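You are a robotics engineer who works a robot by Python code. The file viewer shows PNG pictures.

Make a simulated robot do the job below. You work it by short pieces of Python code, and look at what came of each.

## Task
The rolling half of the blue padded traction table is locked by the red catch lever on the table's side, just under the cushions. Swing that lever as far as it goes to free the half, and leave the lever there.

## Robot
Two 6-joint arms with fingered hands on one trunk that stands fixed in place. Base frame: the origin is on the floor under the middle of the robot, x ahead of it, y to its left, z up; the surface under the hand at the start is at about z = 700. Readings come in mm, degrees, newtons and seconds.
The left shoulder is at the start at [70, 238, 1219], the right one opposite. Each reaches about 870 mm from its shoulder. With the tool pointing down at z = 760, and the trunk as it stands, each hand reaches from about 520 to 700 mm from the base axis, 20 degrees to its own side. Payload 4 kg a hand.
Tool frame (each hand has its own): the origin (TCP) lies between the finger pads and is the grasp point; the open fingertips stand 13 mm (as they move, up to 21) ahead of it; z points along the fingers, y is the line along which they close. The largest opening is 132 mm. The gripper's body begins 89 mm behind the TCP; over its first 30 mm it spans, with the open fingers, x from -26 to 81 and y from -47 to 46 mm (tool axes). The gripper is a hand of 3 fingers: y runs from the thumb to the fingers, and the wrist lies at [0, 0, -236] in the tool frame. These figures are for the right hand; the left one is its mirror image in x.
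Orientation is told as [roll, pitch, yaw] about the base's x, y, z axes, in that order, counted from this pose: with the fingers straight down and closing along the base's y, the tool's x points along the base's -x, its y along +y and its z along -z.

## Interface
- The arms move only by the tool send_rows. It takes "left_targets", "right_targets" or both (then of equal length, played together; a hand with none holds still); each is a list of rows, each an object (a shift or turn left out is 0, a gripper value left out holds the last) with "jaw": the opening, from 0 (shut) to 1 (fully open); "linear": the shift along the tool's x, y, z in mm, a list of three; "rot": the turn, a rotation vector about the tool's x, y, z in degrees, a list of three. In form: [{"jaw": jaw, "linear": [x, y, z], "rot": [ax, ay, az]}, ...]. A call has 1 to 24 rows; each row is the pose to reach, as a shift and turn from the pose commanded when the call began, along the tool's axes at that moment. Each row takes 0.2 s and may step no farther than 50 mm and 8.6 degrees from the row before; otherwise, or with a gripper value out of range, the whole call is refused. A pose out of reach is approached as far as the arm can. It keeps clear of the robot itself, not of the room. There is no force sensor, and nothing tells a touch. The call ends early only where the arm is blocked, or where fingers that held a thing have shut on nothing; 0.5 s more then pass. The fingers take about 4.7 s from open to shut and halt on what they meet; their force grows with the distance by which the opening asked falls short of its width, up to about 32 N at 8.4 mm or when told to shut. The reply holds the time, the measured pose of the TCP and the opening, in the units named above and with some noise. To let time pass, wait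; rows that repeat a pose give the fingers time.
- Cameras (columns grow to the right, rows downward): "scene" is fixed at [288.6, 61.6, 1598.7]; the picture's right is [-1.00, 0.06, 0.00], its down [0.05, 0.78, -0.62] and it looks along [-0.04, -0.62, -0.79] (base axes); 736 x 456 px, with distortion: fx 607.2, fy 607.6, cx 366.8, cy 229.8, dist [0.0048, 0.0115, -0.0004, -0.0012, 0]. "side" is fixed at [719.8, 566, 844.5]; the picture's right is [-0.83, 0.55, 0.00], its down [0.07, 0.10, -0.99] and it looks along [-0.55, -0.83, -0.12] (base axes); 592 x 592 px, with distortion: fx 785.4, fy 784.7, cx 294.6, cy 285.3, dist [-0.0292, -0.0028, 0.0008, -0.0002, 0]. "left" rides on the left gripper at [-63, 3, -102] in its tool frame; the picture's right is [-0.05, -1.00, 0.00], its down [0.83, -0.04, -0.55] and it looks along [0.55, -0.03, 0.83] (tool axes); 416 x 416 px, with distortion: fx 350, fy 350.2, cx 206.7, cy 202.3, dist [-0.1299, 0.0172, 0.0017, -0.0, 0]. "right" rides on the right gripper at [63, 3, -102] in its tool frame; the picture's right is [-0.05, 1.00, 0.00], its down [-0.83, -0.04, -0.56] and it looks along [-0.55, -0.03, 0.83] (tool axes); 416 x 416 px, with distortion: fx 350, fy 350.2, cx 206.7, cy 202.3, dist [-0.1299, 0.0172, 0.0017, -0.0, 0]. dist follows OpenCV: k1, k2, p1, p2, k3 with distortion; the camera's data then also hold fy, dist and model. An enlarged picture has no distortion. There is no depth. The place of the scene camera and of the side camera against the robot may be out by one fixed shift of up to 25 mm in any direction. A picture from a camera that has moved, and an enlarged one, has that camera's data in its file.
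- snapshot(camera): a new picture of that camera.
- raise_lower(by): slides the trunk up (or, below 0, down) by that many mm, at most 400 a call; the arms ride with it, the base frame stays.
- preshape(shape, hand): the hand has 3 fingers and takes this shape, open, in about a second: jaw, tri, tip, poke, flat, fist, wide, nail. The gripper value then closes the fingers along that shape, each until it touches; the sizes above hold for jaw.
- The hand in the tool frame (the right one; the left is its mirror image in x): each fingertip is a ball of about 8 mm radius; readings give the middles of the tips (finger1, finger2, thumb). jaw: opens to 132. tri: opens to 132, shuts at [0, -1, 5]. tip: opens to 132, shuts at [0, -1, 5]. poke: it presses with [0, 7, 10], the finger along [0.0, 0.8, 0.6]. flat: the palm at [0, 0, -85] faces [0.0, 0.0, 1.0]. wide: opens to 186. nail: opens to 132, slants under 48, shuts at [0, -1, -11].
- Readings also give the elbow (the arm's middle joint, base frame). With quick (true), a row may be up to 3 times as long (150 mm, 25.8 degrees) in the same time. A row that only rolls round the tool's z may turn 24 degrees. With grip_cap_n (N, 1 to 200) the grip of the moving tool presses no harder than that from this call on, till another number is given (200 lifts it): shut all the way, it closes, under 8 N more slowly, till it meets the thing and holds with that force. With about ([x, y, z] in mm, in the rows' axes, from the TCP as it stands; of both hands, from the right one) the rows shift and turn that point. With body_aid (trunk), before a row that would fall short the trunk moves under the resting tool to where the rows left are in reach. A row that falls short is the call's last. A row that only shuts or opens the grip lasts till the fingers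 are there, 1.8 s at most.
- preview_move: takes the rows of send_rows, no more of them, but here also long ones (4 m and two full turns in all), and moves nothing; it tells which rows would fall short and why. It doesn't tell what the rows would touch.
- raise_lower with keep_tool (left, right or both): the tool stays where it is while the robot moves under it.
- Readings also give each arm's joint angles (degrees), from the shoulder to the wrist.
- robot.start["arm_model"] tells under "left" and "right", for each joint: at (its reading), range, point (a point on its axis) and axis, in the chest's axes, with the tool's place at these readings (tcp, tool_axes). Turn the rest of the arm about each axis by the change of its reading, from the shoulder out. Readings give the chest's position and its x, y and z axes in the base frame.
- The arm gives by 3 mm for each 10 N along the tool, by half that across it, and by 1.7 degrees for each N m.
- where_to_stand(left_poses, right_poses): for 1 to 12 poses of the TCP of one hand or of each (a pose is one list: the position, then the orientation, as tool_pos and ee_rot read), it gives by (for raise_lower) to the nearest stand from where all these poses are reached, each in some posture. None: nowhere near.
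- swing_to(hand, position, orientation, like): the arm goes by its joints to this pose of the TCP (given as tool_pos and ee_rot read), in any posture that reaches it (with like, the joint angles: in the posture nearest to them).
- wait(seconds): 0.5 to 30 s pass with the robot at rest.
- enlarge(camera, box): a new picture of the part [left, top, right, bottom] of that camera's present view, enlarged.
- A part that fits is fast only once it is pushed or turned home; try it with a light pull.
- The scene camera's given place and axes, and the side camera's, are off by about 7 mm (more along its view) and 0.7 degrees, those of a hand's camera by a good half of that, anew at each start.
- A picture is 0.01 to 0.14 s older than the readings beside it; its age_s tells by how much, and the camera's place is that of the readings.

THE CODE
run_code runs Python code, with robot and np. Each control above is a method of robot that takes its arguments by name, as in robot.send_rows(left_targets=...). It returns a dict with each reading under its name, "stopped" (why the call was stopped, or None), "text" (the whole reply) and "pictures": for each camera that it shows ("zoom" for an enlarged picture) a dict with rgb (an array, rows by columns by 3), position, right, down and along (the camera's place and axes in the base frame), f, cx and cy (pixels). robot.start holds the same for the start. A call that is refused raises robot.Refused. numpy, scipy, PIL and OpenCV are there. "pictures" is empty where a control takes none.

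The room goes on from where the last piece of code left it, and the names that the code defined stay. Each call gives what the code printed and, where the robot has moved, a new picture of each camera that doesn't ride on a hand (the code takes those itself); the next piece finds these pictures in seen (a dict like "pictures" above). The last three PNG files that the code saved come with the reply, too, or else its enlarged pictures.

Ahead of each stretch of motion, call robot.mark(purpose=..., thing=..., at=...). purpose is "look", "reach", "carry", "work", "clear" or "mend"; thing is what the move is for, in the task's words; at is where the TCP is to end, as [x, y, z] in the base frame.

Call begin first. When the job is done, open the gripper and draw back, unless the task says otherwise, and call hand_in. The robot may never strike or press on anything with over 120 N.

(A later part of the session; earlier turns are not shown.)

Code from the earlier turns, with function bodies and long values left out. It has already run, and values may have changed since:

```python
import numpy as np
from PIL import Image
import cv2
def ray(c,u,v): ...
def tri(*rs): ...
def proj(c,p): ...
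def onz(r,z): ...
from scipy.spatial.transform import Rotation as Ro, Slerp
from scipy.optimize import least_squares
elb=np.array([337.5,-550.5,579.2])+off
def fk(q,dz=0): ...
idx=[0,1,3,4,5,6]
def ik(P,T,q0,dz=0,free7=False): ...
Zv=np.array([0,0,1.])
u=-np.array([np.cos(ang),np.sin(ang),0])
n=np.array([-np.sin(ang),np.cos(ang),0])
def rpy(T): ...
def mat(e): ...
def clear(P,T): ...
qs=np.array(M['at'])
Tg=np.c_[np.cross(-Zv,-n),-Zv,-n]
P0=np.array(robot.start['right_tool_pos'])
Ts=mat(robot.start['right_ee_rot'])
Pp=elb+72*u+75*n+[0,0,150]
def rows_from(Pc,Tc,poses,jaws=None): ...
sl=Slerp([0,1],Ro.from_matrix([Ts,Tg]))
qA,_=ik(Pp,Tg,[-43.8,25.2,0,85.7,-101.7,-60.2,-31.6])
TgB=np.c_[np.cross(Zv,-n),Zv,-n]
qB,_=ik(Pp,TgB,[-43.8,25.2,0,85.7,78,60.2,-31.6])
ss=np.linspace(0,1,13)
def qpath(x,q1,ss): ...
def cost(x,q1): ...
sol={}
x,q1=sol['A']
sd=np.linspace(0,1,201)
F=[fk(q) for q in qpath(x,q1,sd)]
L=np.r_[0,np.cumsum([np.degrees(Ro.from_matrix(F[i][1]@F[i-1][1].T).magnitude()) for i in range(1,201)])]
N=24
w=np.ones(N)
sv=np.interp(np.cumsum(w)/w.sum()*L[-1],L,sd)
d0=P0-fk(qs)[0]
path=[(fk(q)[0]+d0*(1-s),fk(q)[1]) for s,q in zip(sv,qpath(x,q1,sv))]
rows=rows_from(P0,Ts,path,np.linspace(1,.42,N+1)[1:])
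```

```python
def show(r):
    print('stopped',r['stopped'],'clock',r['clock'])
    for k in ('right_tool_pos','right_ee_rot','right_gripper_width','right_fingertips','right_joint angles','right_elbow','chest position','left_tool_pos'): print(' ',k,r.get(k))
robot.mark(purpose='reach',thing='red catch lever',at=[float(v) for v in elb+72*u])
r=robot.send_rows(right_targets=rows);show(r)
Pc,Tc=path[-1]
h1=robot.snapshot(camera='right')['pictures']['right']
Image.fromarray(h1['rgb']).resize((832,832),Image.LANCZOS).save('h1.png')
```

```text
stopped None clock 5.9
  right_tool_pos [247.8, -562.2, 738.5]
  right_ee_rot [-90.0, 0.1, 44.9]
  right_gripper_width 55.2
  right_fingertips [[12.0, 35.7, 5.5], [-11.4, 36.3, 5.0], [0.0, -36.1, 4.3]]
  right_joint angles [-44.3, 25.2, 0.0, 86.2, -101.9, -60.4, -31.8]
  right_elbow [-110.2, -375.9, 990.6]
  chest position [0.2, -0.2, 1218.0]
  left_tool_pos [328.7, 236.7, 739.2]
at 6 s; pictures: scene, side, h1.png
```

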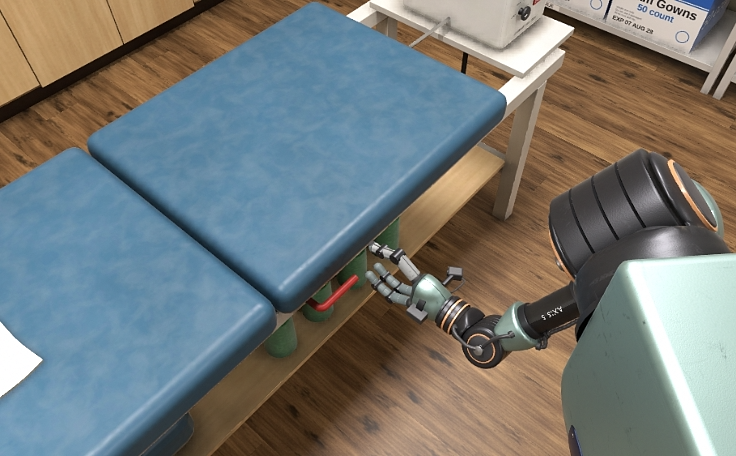

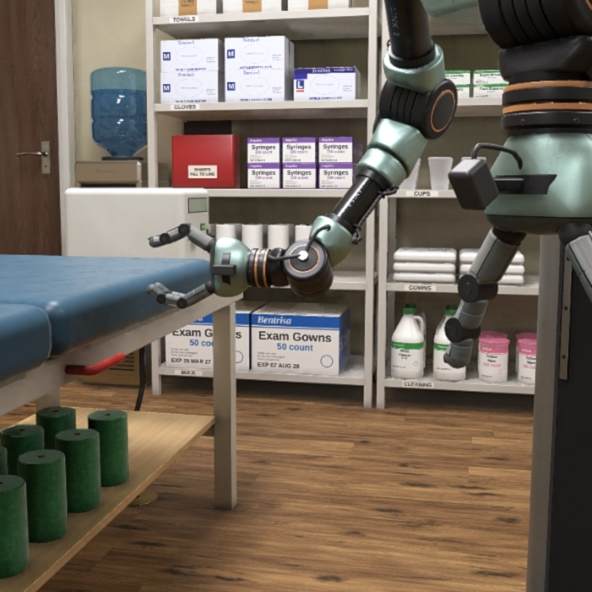

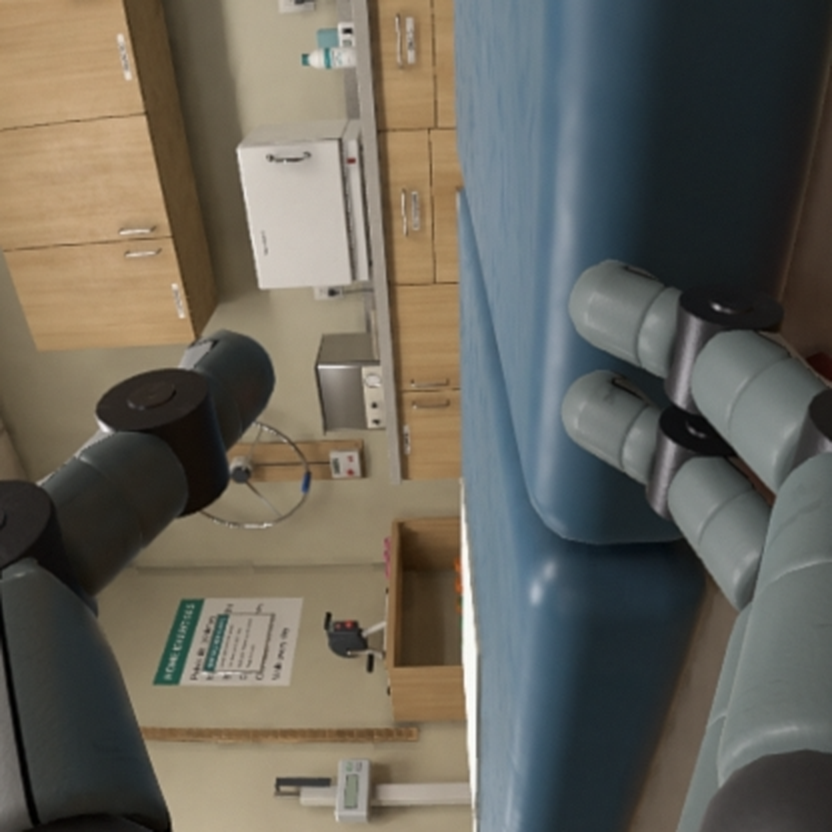

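```python
r=robot.raise_lower(by=-151);show(r)
h2=robot.snapshot(camera='right')['pictures']['right']
Image.fromarray(h2['rgb']).resize((832,832),Image.LANCZOS).save('h2.png')
A2=robot.enlarge(camera='scene',box=[280,255,420,345])['pictures']['zoom']
B2=robot.enlarge(camera='side',box=[50,290,200,440])['pictures']['zoom']
Image.fromarray(A2['rgb']).save('a2.png');Image.fromarray(B2['rgb']).save('b2.png')
```

```text
stopped None clock 8.3
  right_tool_pos [248.9, -564.1, 588.5]
  right_ee_rot [-90.0, 0.1, 44.9]
  right_gripper_width 55.2
  right_fingertips [[12.0, 35.7, 5.5], [-11.4, 36.3, 5.0], [0.0, -36.1, 4.3]]
  right_joint angles [-44.5, 25.3, 0.0, 86.5, -101.7, -60.4, -32.0]
  right_elbow [-113.9, -375.4, 838.8]
  chest position [0.5, -1.2, 1067.7]
  left_tool_pos [327.9, 237.2, 589.8]
at 8 s; pictures: scene, side, h2.png, a2.png, b2.png
```

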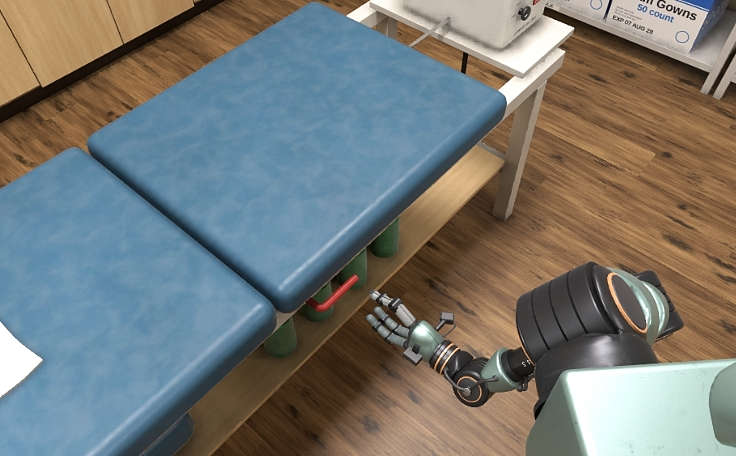

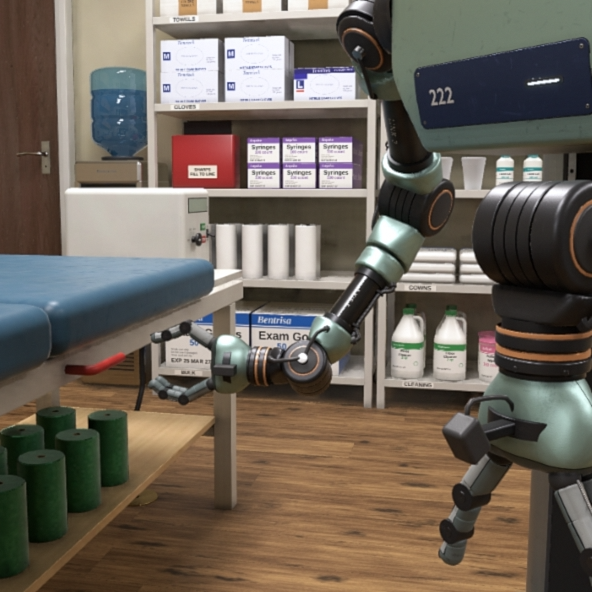

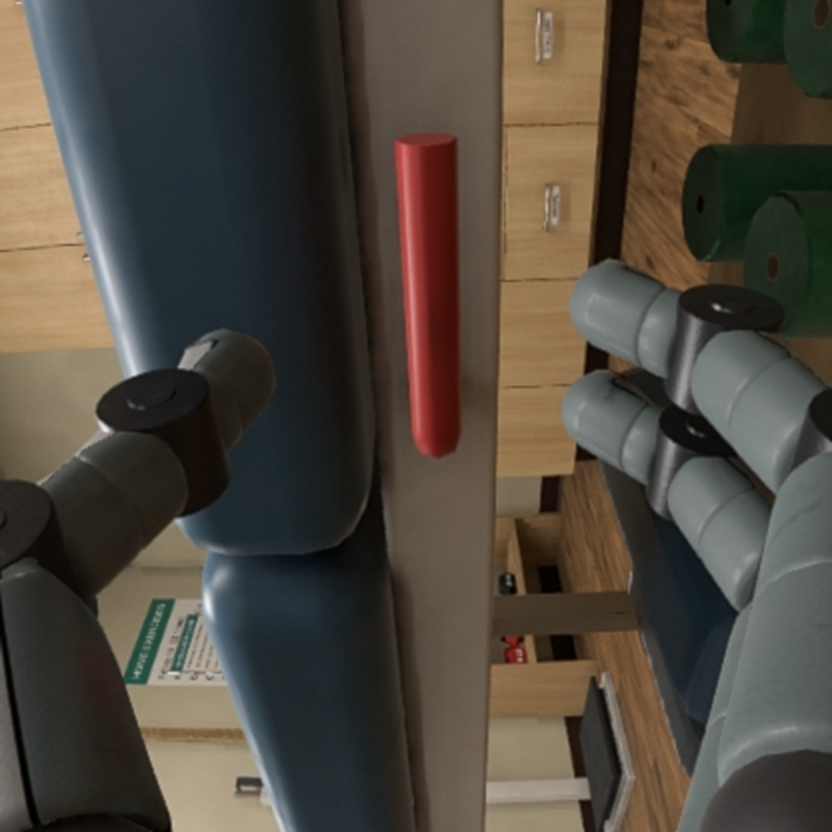

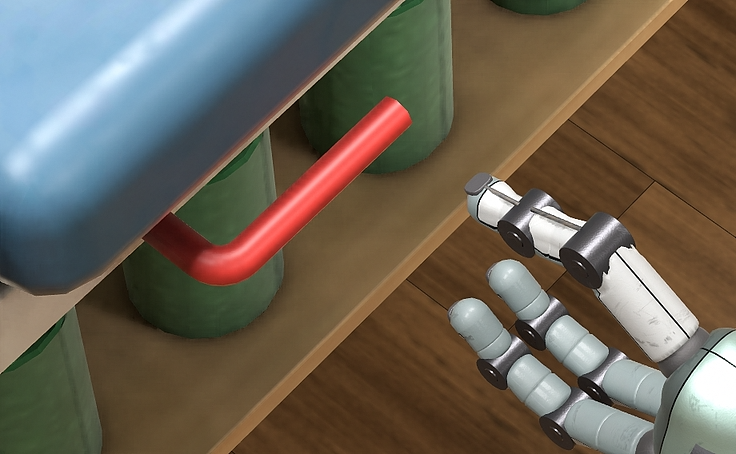

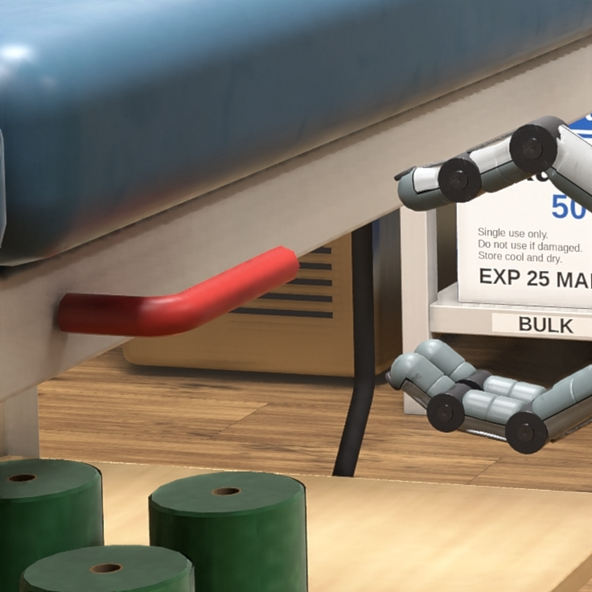

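```python
Pm=np.array(r['right_tool_pos']);Tm=mat(r['right_ee_rot'])
ft=Pm+np.array(r['right_fingertips'])@Tm.T
obs=[((508,280),(433,358)),((469,318),(409,371)),((487,201),(417,190))]
offs=[]
for f,(a,b) in zip(ft,obs):
    p,e=tri(ray(A2,*a),ray(B2,*b));print(f,p,e,f-p);offs.append(f-p)
off2=np.mean(offs,0)
def redmask(im):
    im=im.astype(float);return (im[...,0]>1.75*im[...,1])&(im[...,0]>1.6*im[...,2])&(im[...,0]>35)
def midline(m,p,q,w=30):
    p=np.array(p,float);q=np.array(q,float);d=(q-p)/np.linalg.norm(q-p);e=np.array([-d[1],d[0]]);pts=[];ws=[]
    for s in np.linspace(0,1,25):
        c=p+(q-p)*s;t=np.arange(-w,w,.25);xy=c+t[:,None]*e
        k=m[np.round(xy[:,1]).astype(int).clip(0,m.shape[0]-1),np.round(xy[:,0]).astype(int).clip(0,m.shape[1]-1)]
        pts.append(c+e*(t[k].min()+t[k].max())/2);ws.append(t[k].max()-t[k].min())
    pts=np.array(pts);c=pts.mean(0);dd=np.linalg.svd(pts-c)[2][0]
    return c,dd*np.sign(dd@d),np.mean(ws)
def isect(l1,l2):
    t=np.linalg.solve(np.c_[l1[1],-l2[1]],l2[0]-l1[0]);return l1[0]+t[0]*l1[1]
mA=redmask(A2['rgb']);mB=redmask(B2['rgb'])
hA=midline(mA,(260,246),(385,124));sA=midline(mA,(168,236),(190,254),24)
hB=midline(mB,(195,305),(275,268));sB=midline(mB,(75,313),(135,316),26)
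eA=isect(hA,sA);eB=isect(hB,sB);print(hA,sA,hB,sB,eA,eB)
elb2=tri(ray(A2,*eA),ray(B2,*eB))[0]+off2
tip2=tri(ray(A2,400,109),ray(B2,289,262))[0]+off2
print(elb2,tip2,np.linalg.norm(tip2-elb2),np.degrees(np.arctan2(*(elb2-tip2)[1::-1])))
print('hand cam',proj(h2,tip2)*2+.5,proj(h2,elb2)*2+.5,[proj(h2,f)*2+.5 for f in ft])
print('in tool',Tm.T@(elb2-Pm),Tm.T@(tip2-Pm))
robot.enlarge(camera='right',box=[150,180,290,320]);robot.enlarge(camera='scene',box=[220,250,310,330])
```

```text
[ 244.2 -576.5  552.8] [ 226.3 -560.7  545.9] [0.9, 0.9] [ 18.  -15.8   6.9]
[ 260.5 -559.6  552.2] [ 243.2 -544.5  546.2] [0.4, 0.4] [ 17.3 -15.1   6. ]
[ 252.  -567.1  624.6] [ 235.3 -553.2  616.6] [1.3, 1.3] [ 16.7 -13.9   8. ]
(array([320.6, 183.1]), array([ 0.7, -0.7]), np.float64(38.21)) (array([180. , 243.8]), array([0.8, 0.6]), np.float64(37.47)) (array([235. , 286.5]), array([ 0.9, -0.4]), np.float64(37.0)) (array([105. , 314.5]), array([1., 0.]), np.float64(38.48)) [222.1 276.7] [171.7 317.7]
[ 354.6 -564.3  586. ] [ 281.2 -636.3  586.1] 102.74492226864947 44.452937198620205
hand cam [418.4 122.1] [433.6 454.1] [array([619.2, 293.4]), array([609.9, 408.1]), array([215.9, 375.1])]
in tool [-74.7   2.4  74.7] [28.   2.4 73.9]
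at 8 s; pictures: 021_zoom.png, 022_zoom.png
```

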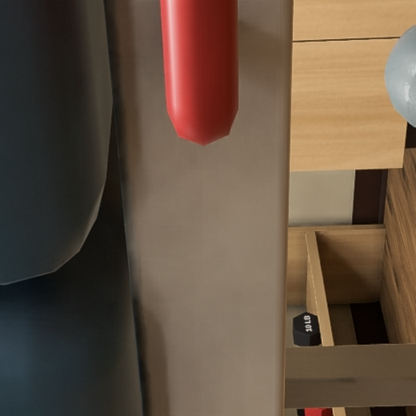

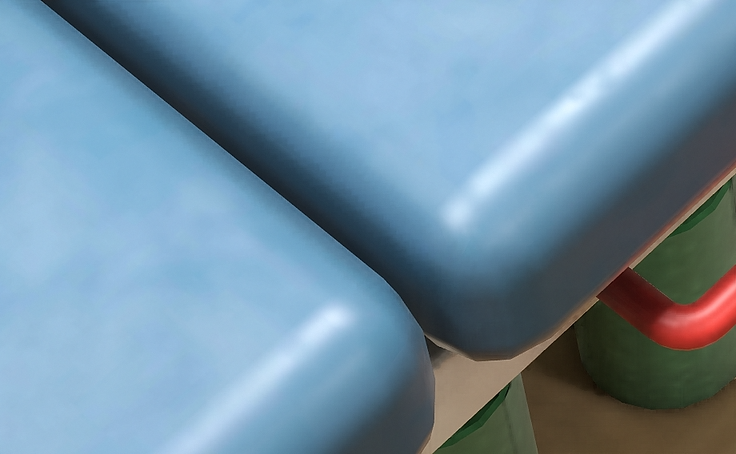

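```python
Pc=Pm.copy();Tc=Tg.copy()
G=elb2+75*u
robot.mark(purpose='reach',thing='red catch lever',at=[float(v) for v in G])
fr=[.12,.32,.55,.76,.92,1]
rows=rows_from(Pc,Tc,[(Pc+(G-Pc)*s,Tc) for s in fr],[.39,.36,.33,.30,.27,.24])
rows.append(dict(rows[-1],jaw=0.0))
r=robot.send_rows(right_targets=rows,grip_cap_n=20);show(r);Pc=G.copy();print(G)
def look(tag=''):
    h=robot.snapshot(camera='right')['pictures']['right']
    a=robot.enlarge(camera='scene',box=[270,255,410,345])['pictures']['zoom']
    b=robot.enlarge(camera='side',box=[30,300,190,460])['pictures']['zoom']
    Image.fromarray(h['rgb']).resize((832,832),Image.LANCZOS).save(f'h{tag}.png')
    Image.fromarray(a['rgb']).save(f'a{tag}.png');Image.fromarray(b['rgb']).save(f'b{tag}.png')
    return h,a,b
h3,A3_,B3_=look('3')
```

```text
stopped None clock 11.2
  right_tool_pos [300.9, -617.1, 584.3]
  right_ee_rot [-90.1, 0.1, 44.9]
  right_gripper_width 11.4
  right_fingertips [[11.8, 13.3, 5.2], [-12.3, 13.1, 4.7], [-0.3, -13.1, 3.6]]
  right_joint angles [-35.9, 30.9, 0.0, 78.6, -97.3, -55.9, -30.7]
  right_elbow [-66.6, -402.1, 826.7]
  chest position [0.8, -1.4, 1067.7]
  left_tool_pos [328.6, 236.7, 588.1]
[ 301.4 -617.2  586. ]
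at 11 s; pictures: scene, side, h3.png, a3.png, b3.png
```

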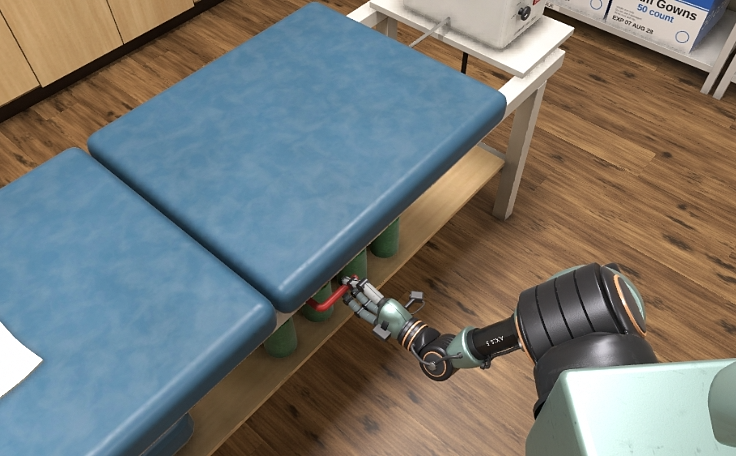

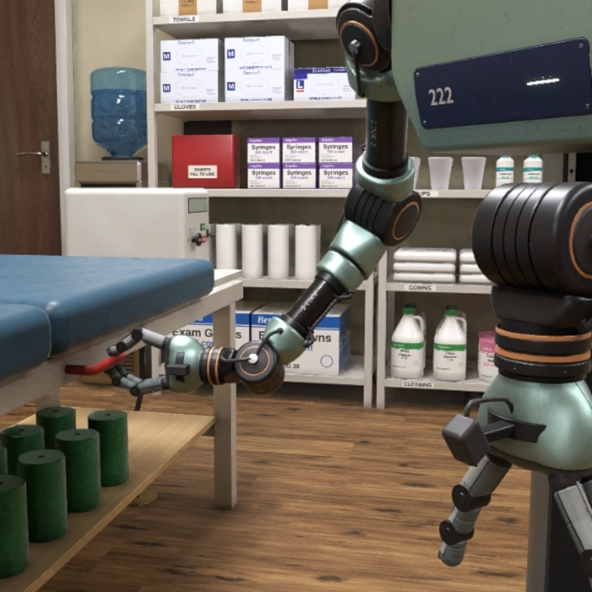

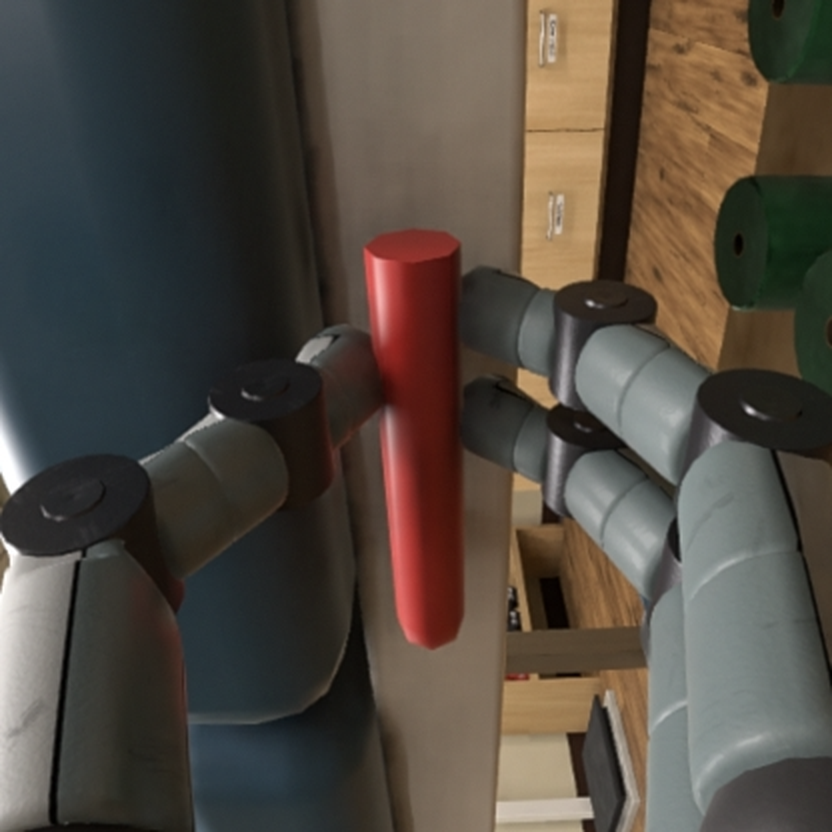

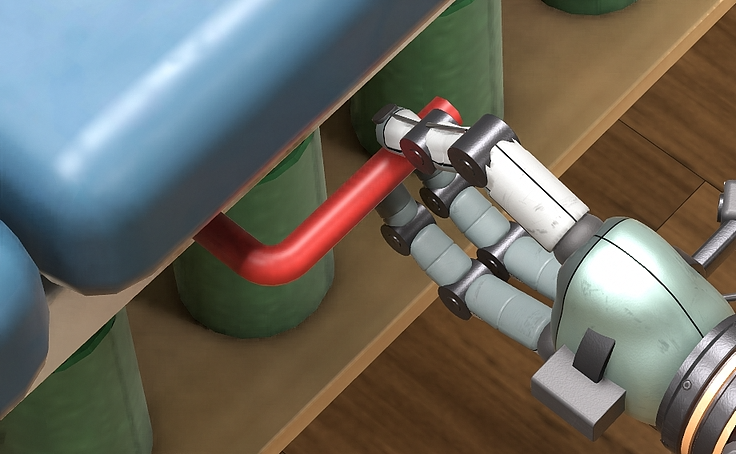

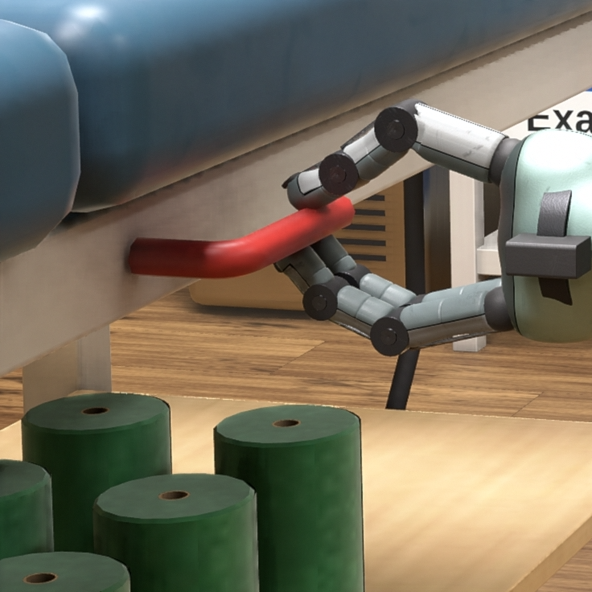

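```python
pivB=ray(B2,*eB)
def onplane(rr,p0):
    o,d=rr;return o+d*((p0-o)@n)/(d@n)
pl=elb2-off2
def lever_angle(cam,pivray,rmin=22,rmax=52):
    m=redmask(cam['rgb']);m=cv2.morphologyEx(m.astype(np.uint8),cv2.MORPH_OPEN,np.ones((5,5),np.uint8))
    im=cam['rgb'].astype(float);m=(m>0)&(im[...,1]<1.35*im[...,2]+4)
    v,uu=np.nonzero(m)
    d=np.outer((uu-cam['cx'])/cam['f'],cam['right'])+np.outer((v-cam['cy'])/cam['f'],cam['down'])+cam['along']
    o=cam['position'];P=o+d*(((pl-o)@n)/(d@n))[:,None]
    q=P-onplane(pivray,pl);a=q@u;b=q[:,2];rr=np.hypot(a,b)
    return a,b,rr
for cam,pr in ((B2,pivB),(B3_,pivB),(A2,ray(A2,*eA)),(A3_,ray(A2,*eA))):
    a,b,rr=lever_angle(cam,pr)
    print([ (round(b[k].min(),1),round(b[k].max(),1)) for k in [(abs(a-c)<1)&(abs(b)<30) for c in (30,45,55,100)] if k.any()])
```

```text
[(np.float64(-7.4), np.float64(8.0)), (np.float64(-7.2), np.float64(8.0)), (np.float64(-8.3), np.float64(7.8)), (np.float64(-8.3), np.float64(6.9))]
[(np.float64(-8.3), np.float64(8.1)), (np.float64(-8.8), np.float64(8.0)), (np.float64(-9.1), np.float64(7.9)), (np.float64(-7.6), np.float64(5.8))]
[(np.float64(-17.4), np.float64(17.8)), (np.float64(-16.9), np.float64(19.2)), (np.float64(-16.7), np.float64(19.5)), (np.float64(-15.3), np.float64(5.0))]
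[(np.float64(-17.1), np.float64(18.1)), (np.float64(-17.2), np.float64(18.8)), (np.float64(-16.5), np.float64(19.0)), (np.float64(-0.9), np.float64(5.3))]
at 11 s; pictures: none, as the robot has not moved
```

```python
th=0.
def pose_at(t):
    Rr=Ro.from_rotvec(-n*np.radians(t)).as_matrix()
    return elb2+Rr@(75*u),Rr@Tg
print(pose_at(90)[0])
def turn(to,step=4.):
    global th,Pc,Tc
    k=int(np.ceil(abs(to-th)/step))
    ps=[pose_at(t) for t in np.linspace(th,to,k+1)[1:]]
    r=robot.send_rows(right_targets=rows_from(Pc,Tc,ps))
    th=to;Pc,Tc=ps[-1]
    Pm=np.array(r['right_tool_pos']);Tm=mat(r['right_ee_rot'])
    e=Tc.T@(Pm-Pc);er=Ro.from_matrix(Tc.T@Tm).as_rotvec(degrees=True)
    print('th',th,r['stopped'],'err',e,'rot',er,'w',r['right_gripper_width'],r['right_fingertips'],r['right_joint angles'])
    return r,e,er
robot.mark(purpose='work',thing='red catch lever',at=[float(v) for v in pose_at(7)[0]])
r,e,er=turn(7,3.5)
h4,A4,B4=look('4')
a,b,rr=lever_angle(B4,pivB)
print([ (round(b[k].min(),1),round(b[k].max(),1)) for k in [(abs(a-c)<1)&(abs(b)<30) for c in (30,45,55,100)] if k.any()])
```

```text
[ 354.6 -564.3  511. ]
th 7 None err [ 0.7  1.  -0.2] rot [ 0.1 -0.   0. ] w 11.3 [[11.8, 13.3, 5.2], [-12.3, 13.1, 4.7], [-0.3, -13.1, 3.6]] [-34.2, 29.7, 0.0, 75.9, -99.6, -55.5, -21.8]
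[(np.float64(-11.2), np.float64(4.0)), (np.float64(-13.1), np.float64(2.1)), (np.float64(-14.0), np.float64(0.9)), (np.float64(-19.1), np.float64(-4.5))]
at 12 s; pictures: scene, side, h4.png, a4.png, b4.png
```

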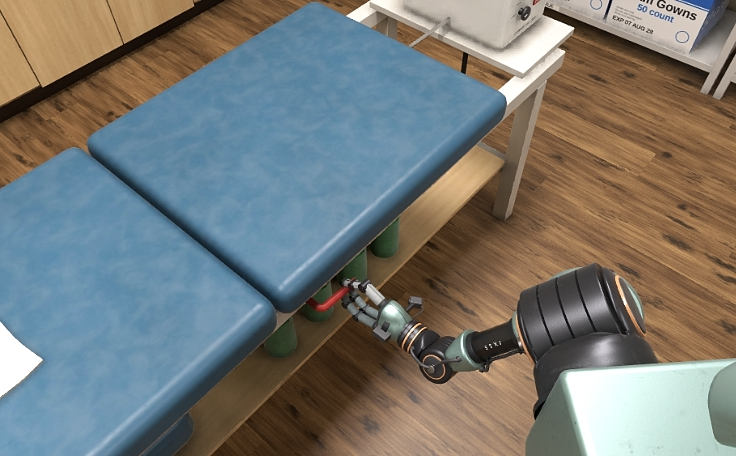

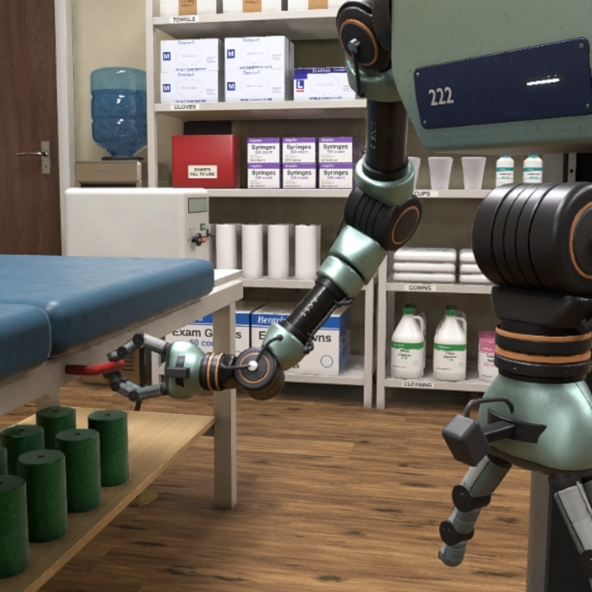

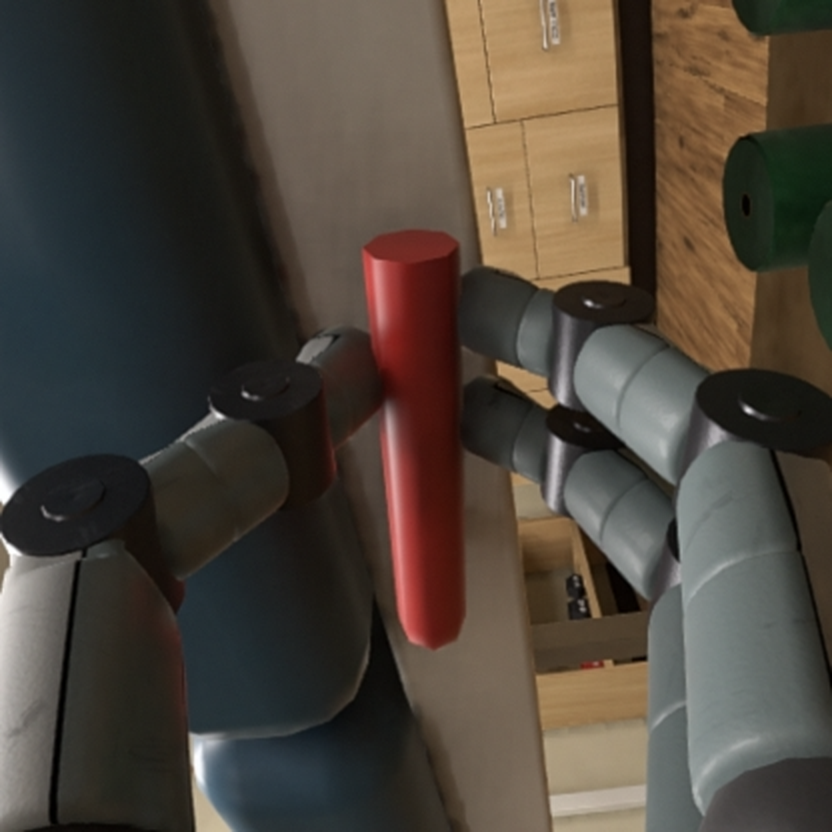

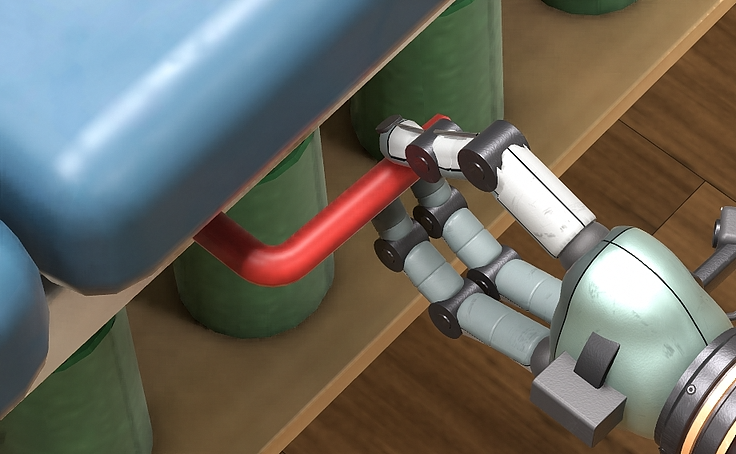

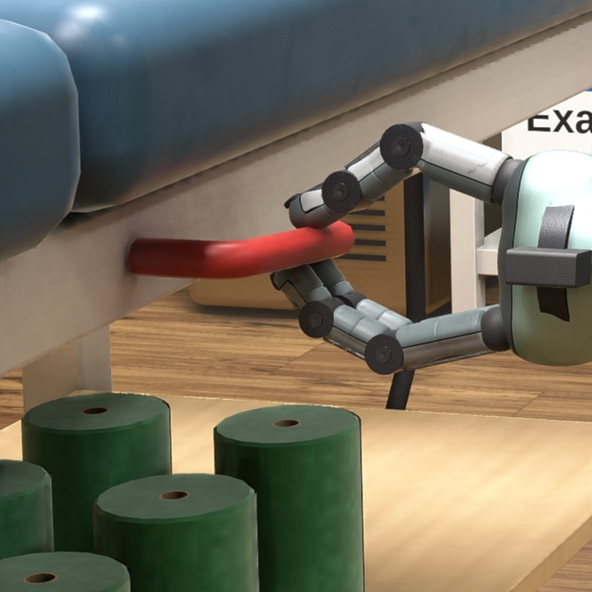

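```python
def rodcols(h):
    im=h['rgb'].astype(float);m=redmask(h['rgb'])&(im[...,1]<1.35*im[...,2]+4)
    out=[]
    for v0,v1 in ((132,142),(295,305)):
        vv,uu=np.nonzero(m[v0:v1,160:270]);out.append(160+uu.mean() if len(uu) else np.nan)
    return np.array(out)
c0=rodcols(h4);print(rodcols(h3),c0)
robot.mark(purpose='work',thing='red catch lever',at=[float(v) for v in pose_at(90)[0]])
ep=e.copy();cp=c0
for t in (25,32.5,40,47.5,55,62.5,70,77.5,85,92.5):
    r,e,er=turn(t,4.6)
    c=rodcols(robot.snapshot(camera='right')['pictures']['right']);print('   rod',c-c0)
    if r['stopped'] or e[1]<ep[1]-1.3 or e[1]<-1.6 or np.abs(er).max()>.8 or not np.abs(c-cp).max()<2.5: break
    ep=e.copy();cp=c
h5,A5,B5=look('5')
```

```text
[207.3 210. ] [206.5 210.1]
th 25 None err [ 2.  -0.8  0.2] rot [-0.1 -0.1 -0.2] w 11.3 [[11.8, 13.3, 5.2], [-12.3, 13.1, 4.7], [-0.3, -13.1, 3.6]] [-29.9, 26.7, 0.0, 69.3, -105.0, -55.0, -0.6]
   rod [-1.1  6.5]
at 13 s; pictures: scene, side, h5.png, a5.png, b5.png
```

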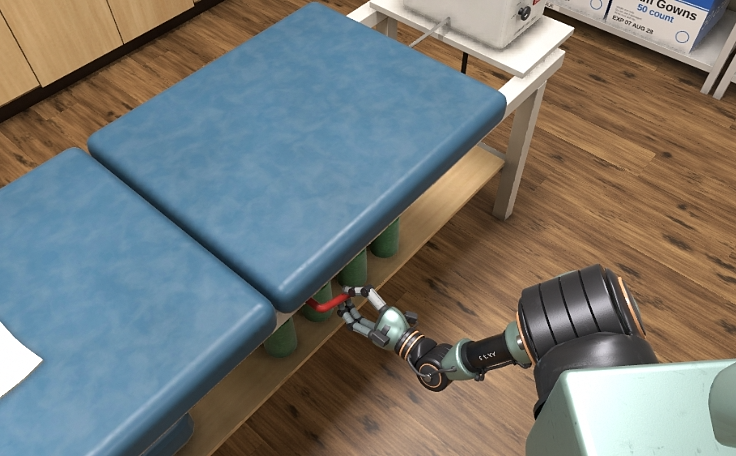

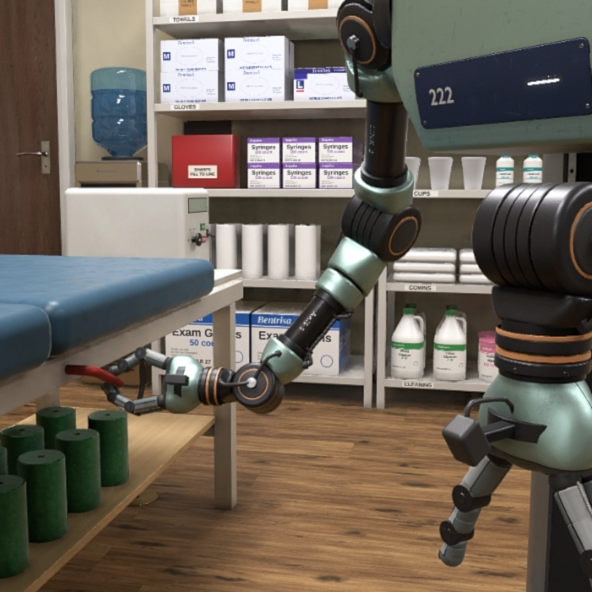

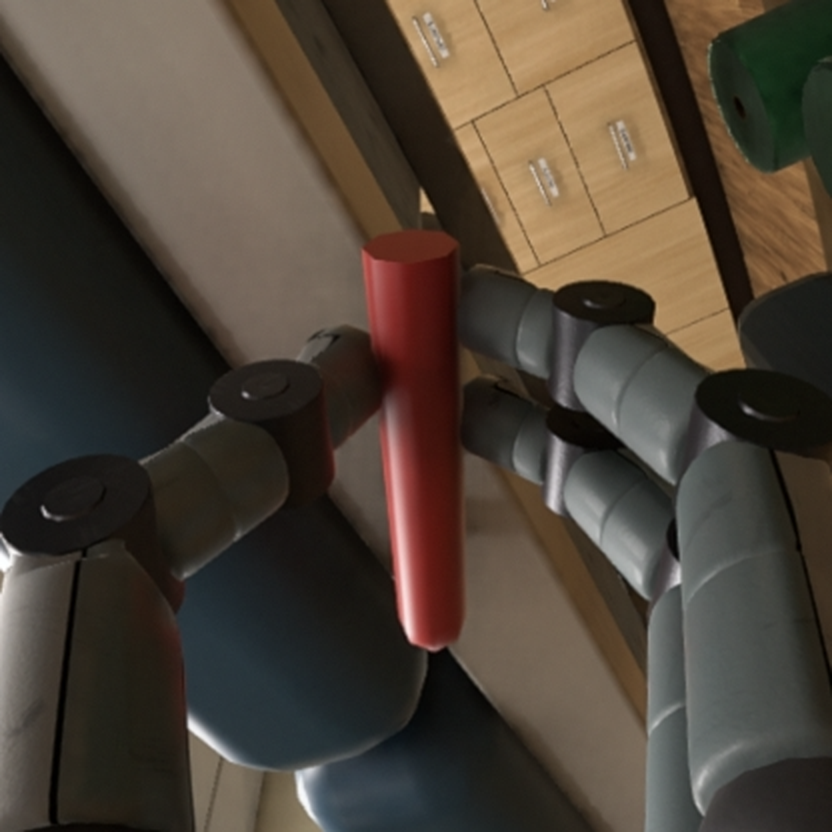

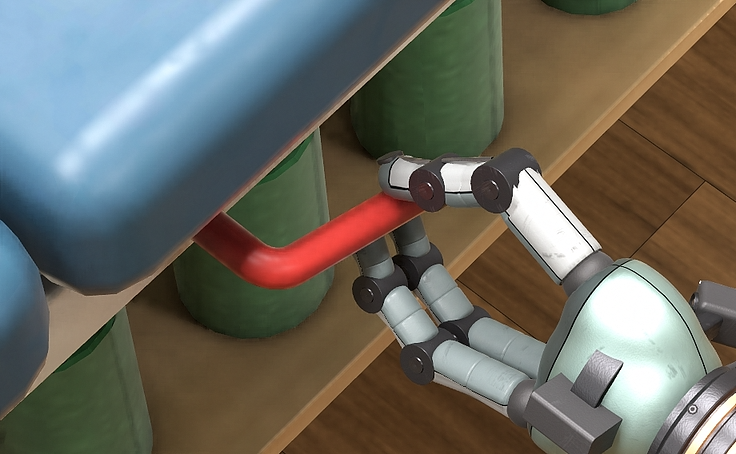

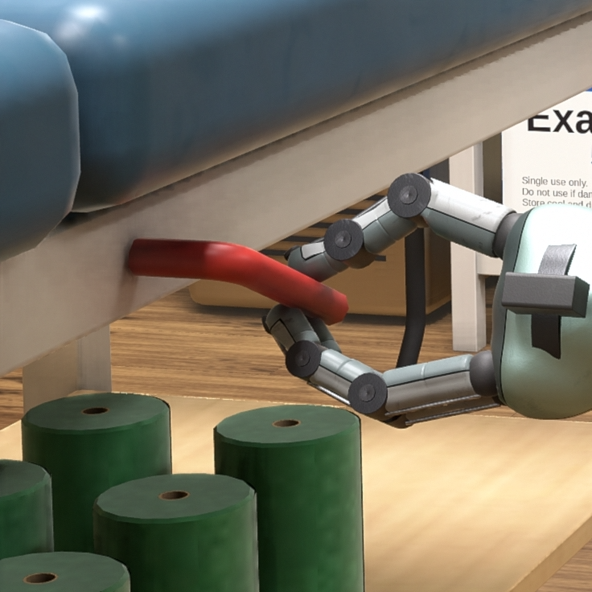

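```python
def rodcols(h):
    im=h['rgb'].astype(float);m=redmask(h['rgb'])&(im[...,1]<1.35*im[...,2]+4)
    return np.array([np.median([160+np.nonzero(m[v,160:270])[0].max() for v in range(v0,v1) if m[v,160:270].any()]) for v0,v1 in ((126,136),(295,305))])
def side_angle(b=None):
    if b is None:b=robot.enlarge(camera='side',box=[30,300,190,460])['pictures']['zoom']
    a,bb,rr=lever_angle(b,pivB);t=np.degrees(np.arctan2(-bb,a))
    k=(rr>88)&(rr<100)&(t>-15)&(t<130)
    return round(float(np.median(t[k])),1) if k.any() else np.nan
print([side_angle(b) for b in (B2,B3_,B4,B5)],[rodcols(h) for h in (h3,h4,h5)])
c0=rodcols(h5)
for t in (32.5,40,47.5,55,62.5,70,77.5,85,92.5):
    r,e,er=turn(t,4.6)
    c=rodcols(robot.snapshot(camera='right')['pictures']['right']);print('   rod',c-c0)
    if r['stopped'] or e[1]<-3.0 or np.abs(er).max()>.8 or not np.abs(c-c0).max()<4: break
h6,A6,B6=look('6');print(side_angle(B6))
```

```text
[0.0, 0.9, 6.6, 23.2] [array([228., 231.]), array([228., 231.]), array([228., 230.])]
th 32.5 None err [ 0.9 -0.7 -1.3] rot [0.1 0.  0.1] w 11.3 [[11.8, 13.3, 5.2], [-12.3, 13.1, 4.7], [-0.3, -13.1, 3.6]] [-28.0, 25.5, 0.0, 66.6, -107.3, -55.0, 8.5]
   rod [0. 0.]
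th 40 None err [ 0.1 -0.9 -1.1] rot [ 0.1 -0.2  0. ] w 11.3 [[11.8, 13.3, 5.2], [-12.3, 13.1, 4.7], [-0.3, -13.1, 3.6]] [-26.0, 24.2, 0.0, 63.9, -109.4, -55.2, 17.2]
   rod [0. 0.]
th 47.5 None err [ 2.  -0.6 -1.7] rot [ 0.2 -0.1  0.1] w 11.3 [[11.8, 13.3, 5.2], [-12.3, 13.1, 4.7], [-0.3, -13.1, 3.6]] [-24.1, 23.0, 0.0, 61.6, -111.2, -55.4, 25.5]
   rod [-0.5  0. ]
th 55 None err [-0.1 -0.  -1.1] rot [ 0.3 -0.2  0. ] w 11.3 [[11.8, 13.3, 5.2], [-12.3, 13.1, 4.7], [-0.3, -13.1, 3.6]] [-22.2, 21.8, 0.0, 59.2, -113.0, -55.7, 33.6]
   rod [0. 0.]
th 62.5 None err [ 1.8 -0.7 -0.5] rot [-0.   0.   0.2] w 11.3 [[11.8, 13.3, 5.2], [-12.3, 13.1, 4.7], [-0.3, -13.1, 3.6]] [-20.8, 20.9, 0.0, 57.9, -113.9, -55.4, 41.0]
   rod [ 0. -1.]
th 70 None err [ 1.4 -0.1  0.3] rot [ 0.1 -0.2  0.1] w 11.3 [[11.8, 13.3, 5.2], [-12.3, 13.1, 4.7], [-0.3, -13.1, 3.6]] [-19.4, 19.9, 0.0, 56.5, -115.1, -55.8, 48.6]
   rod [-1.  0.]
th 77.5 None err [-0.5 -7.3 -1.7] rot [ 0.5 -0.4 -0.4] w 11.4 [[13.1, 9.7, 4.7], [-12.0, 10.9, 5.8], [0.0, -16.1, 4.9]] [-18.5, 19.3, 0.0, 55.8, -115.4, -56.2, 55.2]
   rod [-19.   10.5]
nan
at 19 s; pictures: scene, side, h6.png, a6.png, b6.png
```

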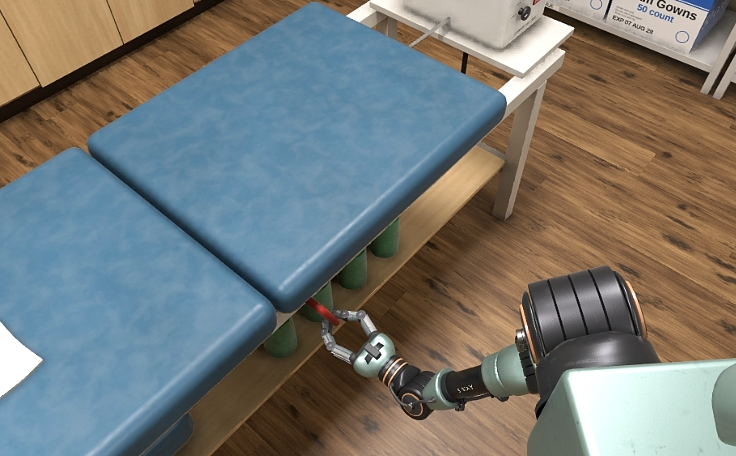

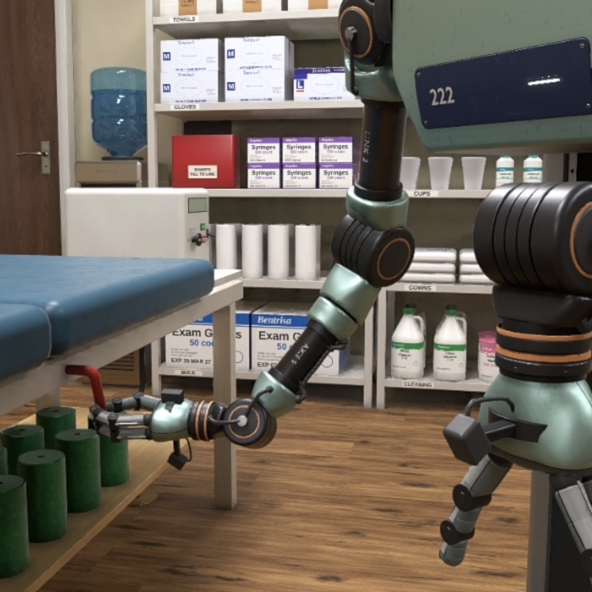

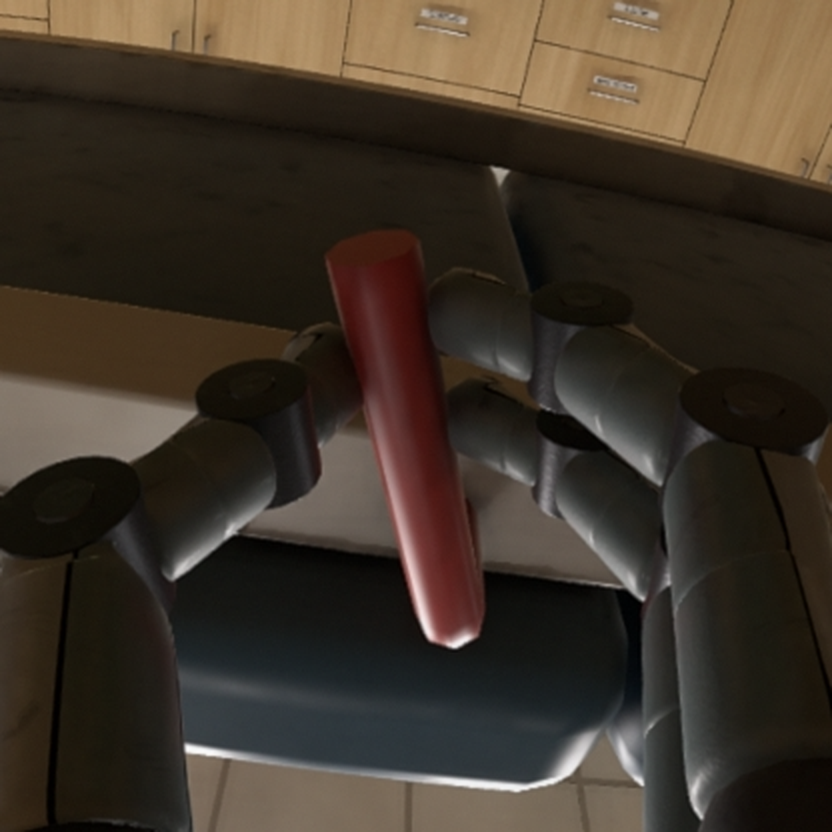

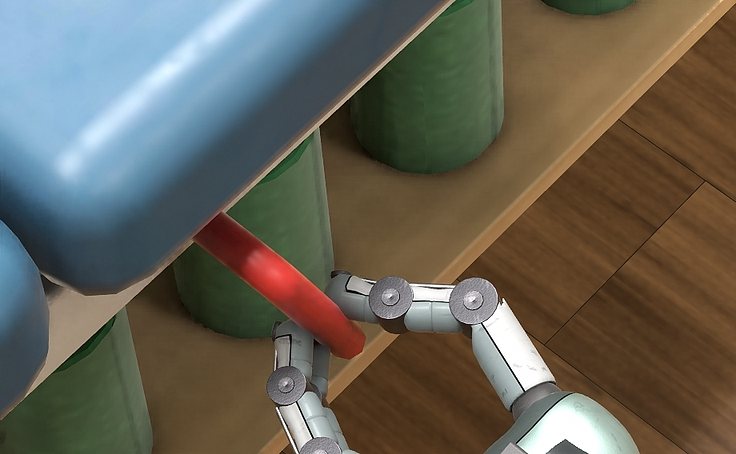

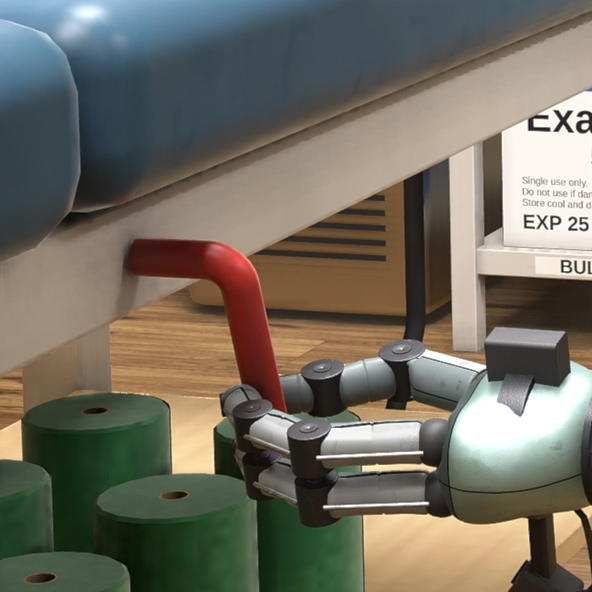

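```python
def ang_fit(b,r0=30,r1=55):
    a,bb,rr=lever_angle(b,pivB);t=np.degrees(np.arctan2(-bb,a));o=[]
    for c in np.arange(r0,r1+1,5):
        k=(abs(rr-c)<.7)&(t>20)&(t<130)
        if k.any():o.append(round(float((t[k].min()+t[k].max())/2),1))
    return o
print(ang_fit(B6))
l=midline(redmask(B6['rgb']),(245,305),(258,380),26)
p=onplane(ray(B6,*(l[0]-40*l[1])),pl);q=onplane(ray(B6,*(l[0]+40*l[1])),pl);d=q-p
print(np.degrees(np.arctan2(-d[2],d@u)))
for t in (65,70,75):print(t,proj(A6,pl+Ro.from_rotvec(-n*np.radians(t)).apply(102.7*u))-proj(A6,pl)+proj(A6,onplane(ray(A2,*eA),pl)))
```

```text
[66.5, 67.5, 68.4, 68.6, 69.5, 67.7]
69.46734197425346
65 [358.6 324.8]
70 [345.2 342.1]
75 [331.3 358.9]
at 19 s; pictures: none, as the robot has not moved
```

```python
Pe=pose_at(70)[0]
robot.mark(purpose='clear',thing='red catch lever',at=[float(v) for v in Pe+110*n])
ps=[(Pc,Tc),(Pc+(Pe-Pc)*.5+5*n,Tc),(Pe+18*n,Tc),(Pe+42*n,Tc),(Pe+70*n,Tc),(Pe+95*n,Tc),(Pe+110*n,Tc)]
r=robot.send_rows(right_targets=rows_from(Pc,Tc,ps,[.34,.38,.42,.46,.50,.54,.58]));show(r)
h7,A7,B7=look('7');print(ang_fit(B7,40,95),side_angle(B7))
```

```text
stopped None clock 22.0
  right_tool_pos [257.3, -501.9, 515.0]
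  right_ee_rot [-90.9, -77.5, 45.6]
  right_gripper_width 74.7
  right_fingertips [[12.3, 45.9, 5.2], [-12.0, 46.4, 4.5], [-0.2, -46.6, 3.9]]
  right_joint angles [-31.9, 12.0, 0.0, 67.5, -119.1, -62.3, 53.6]
  right_elbow [-69.6, -302.8, 786.0]
  chest position [-0.0, -0.9, 1067.0]
  left_tool_pos [328.2, 238.1, 588.0]
[60.6, 65.7, 68.3, 69.6, 65.8, 67.2, 65.2, 65.5, 65.6, 70.6, 69.4, 66.2] 65.9
at 22 s; pictures: scene, side, h7.png, a7.png, b7.png
```

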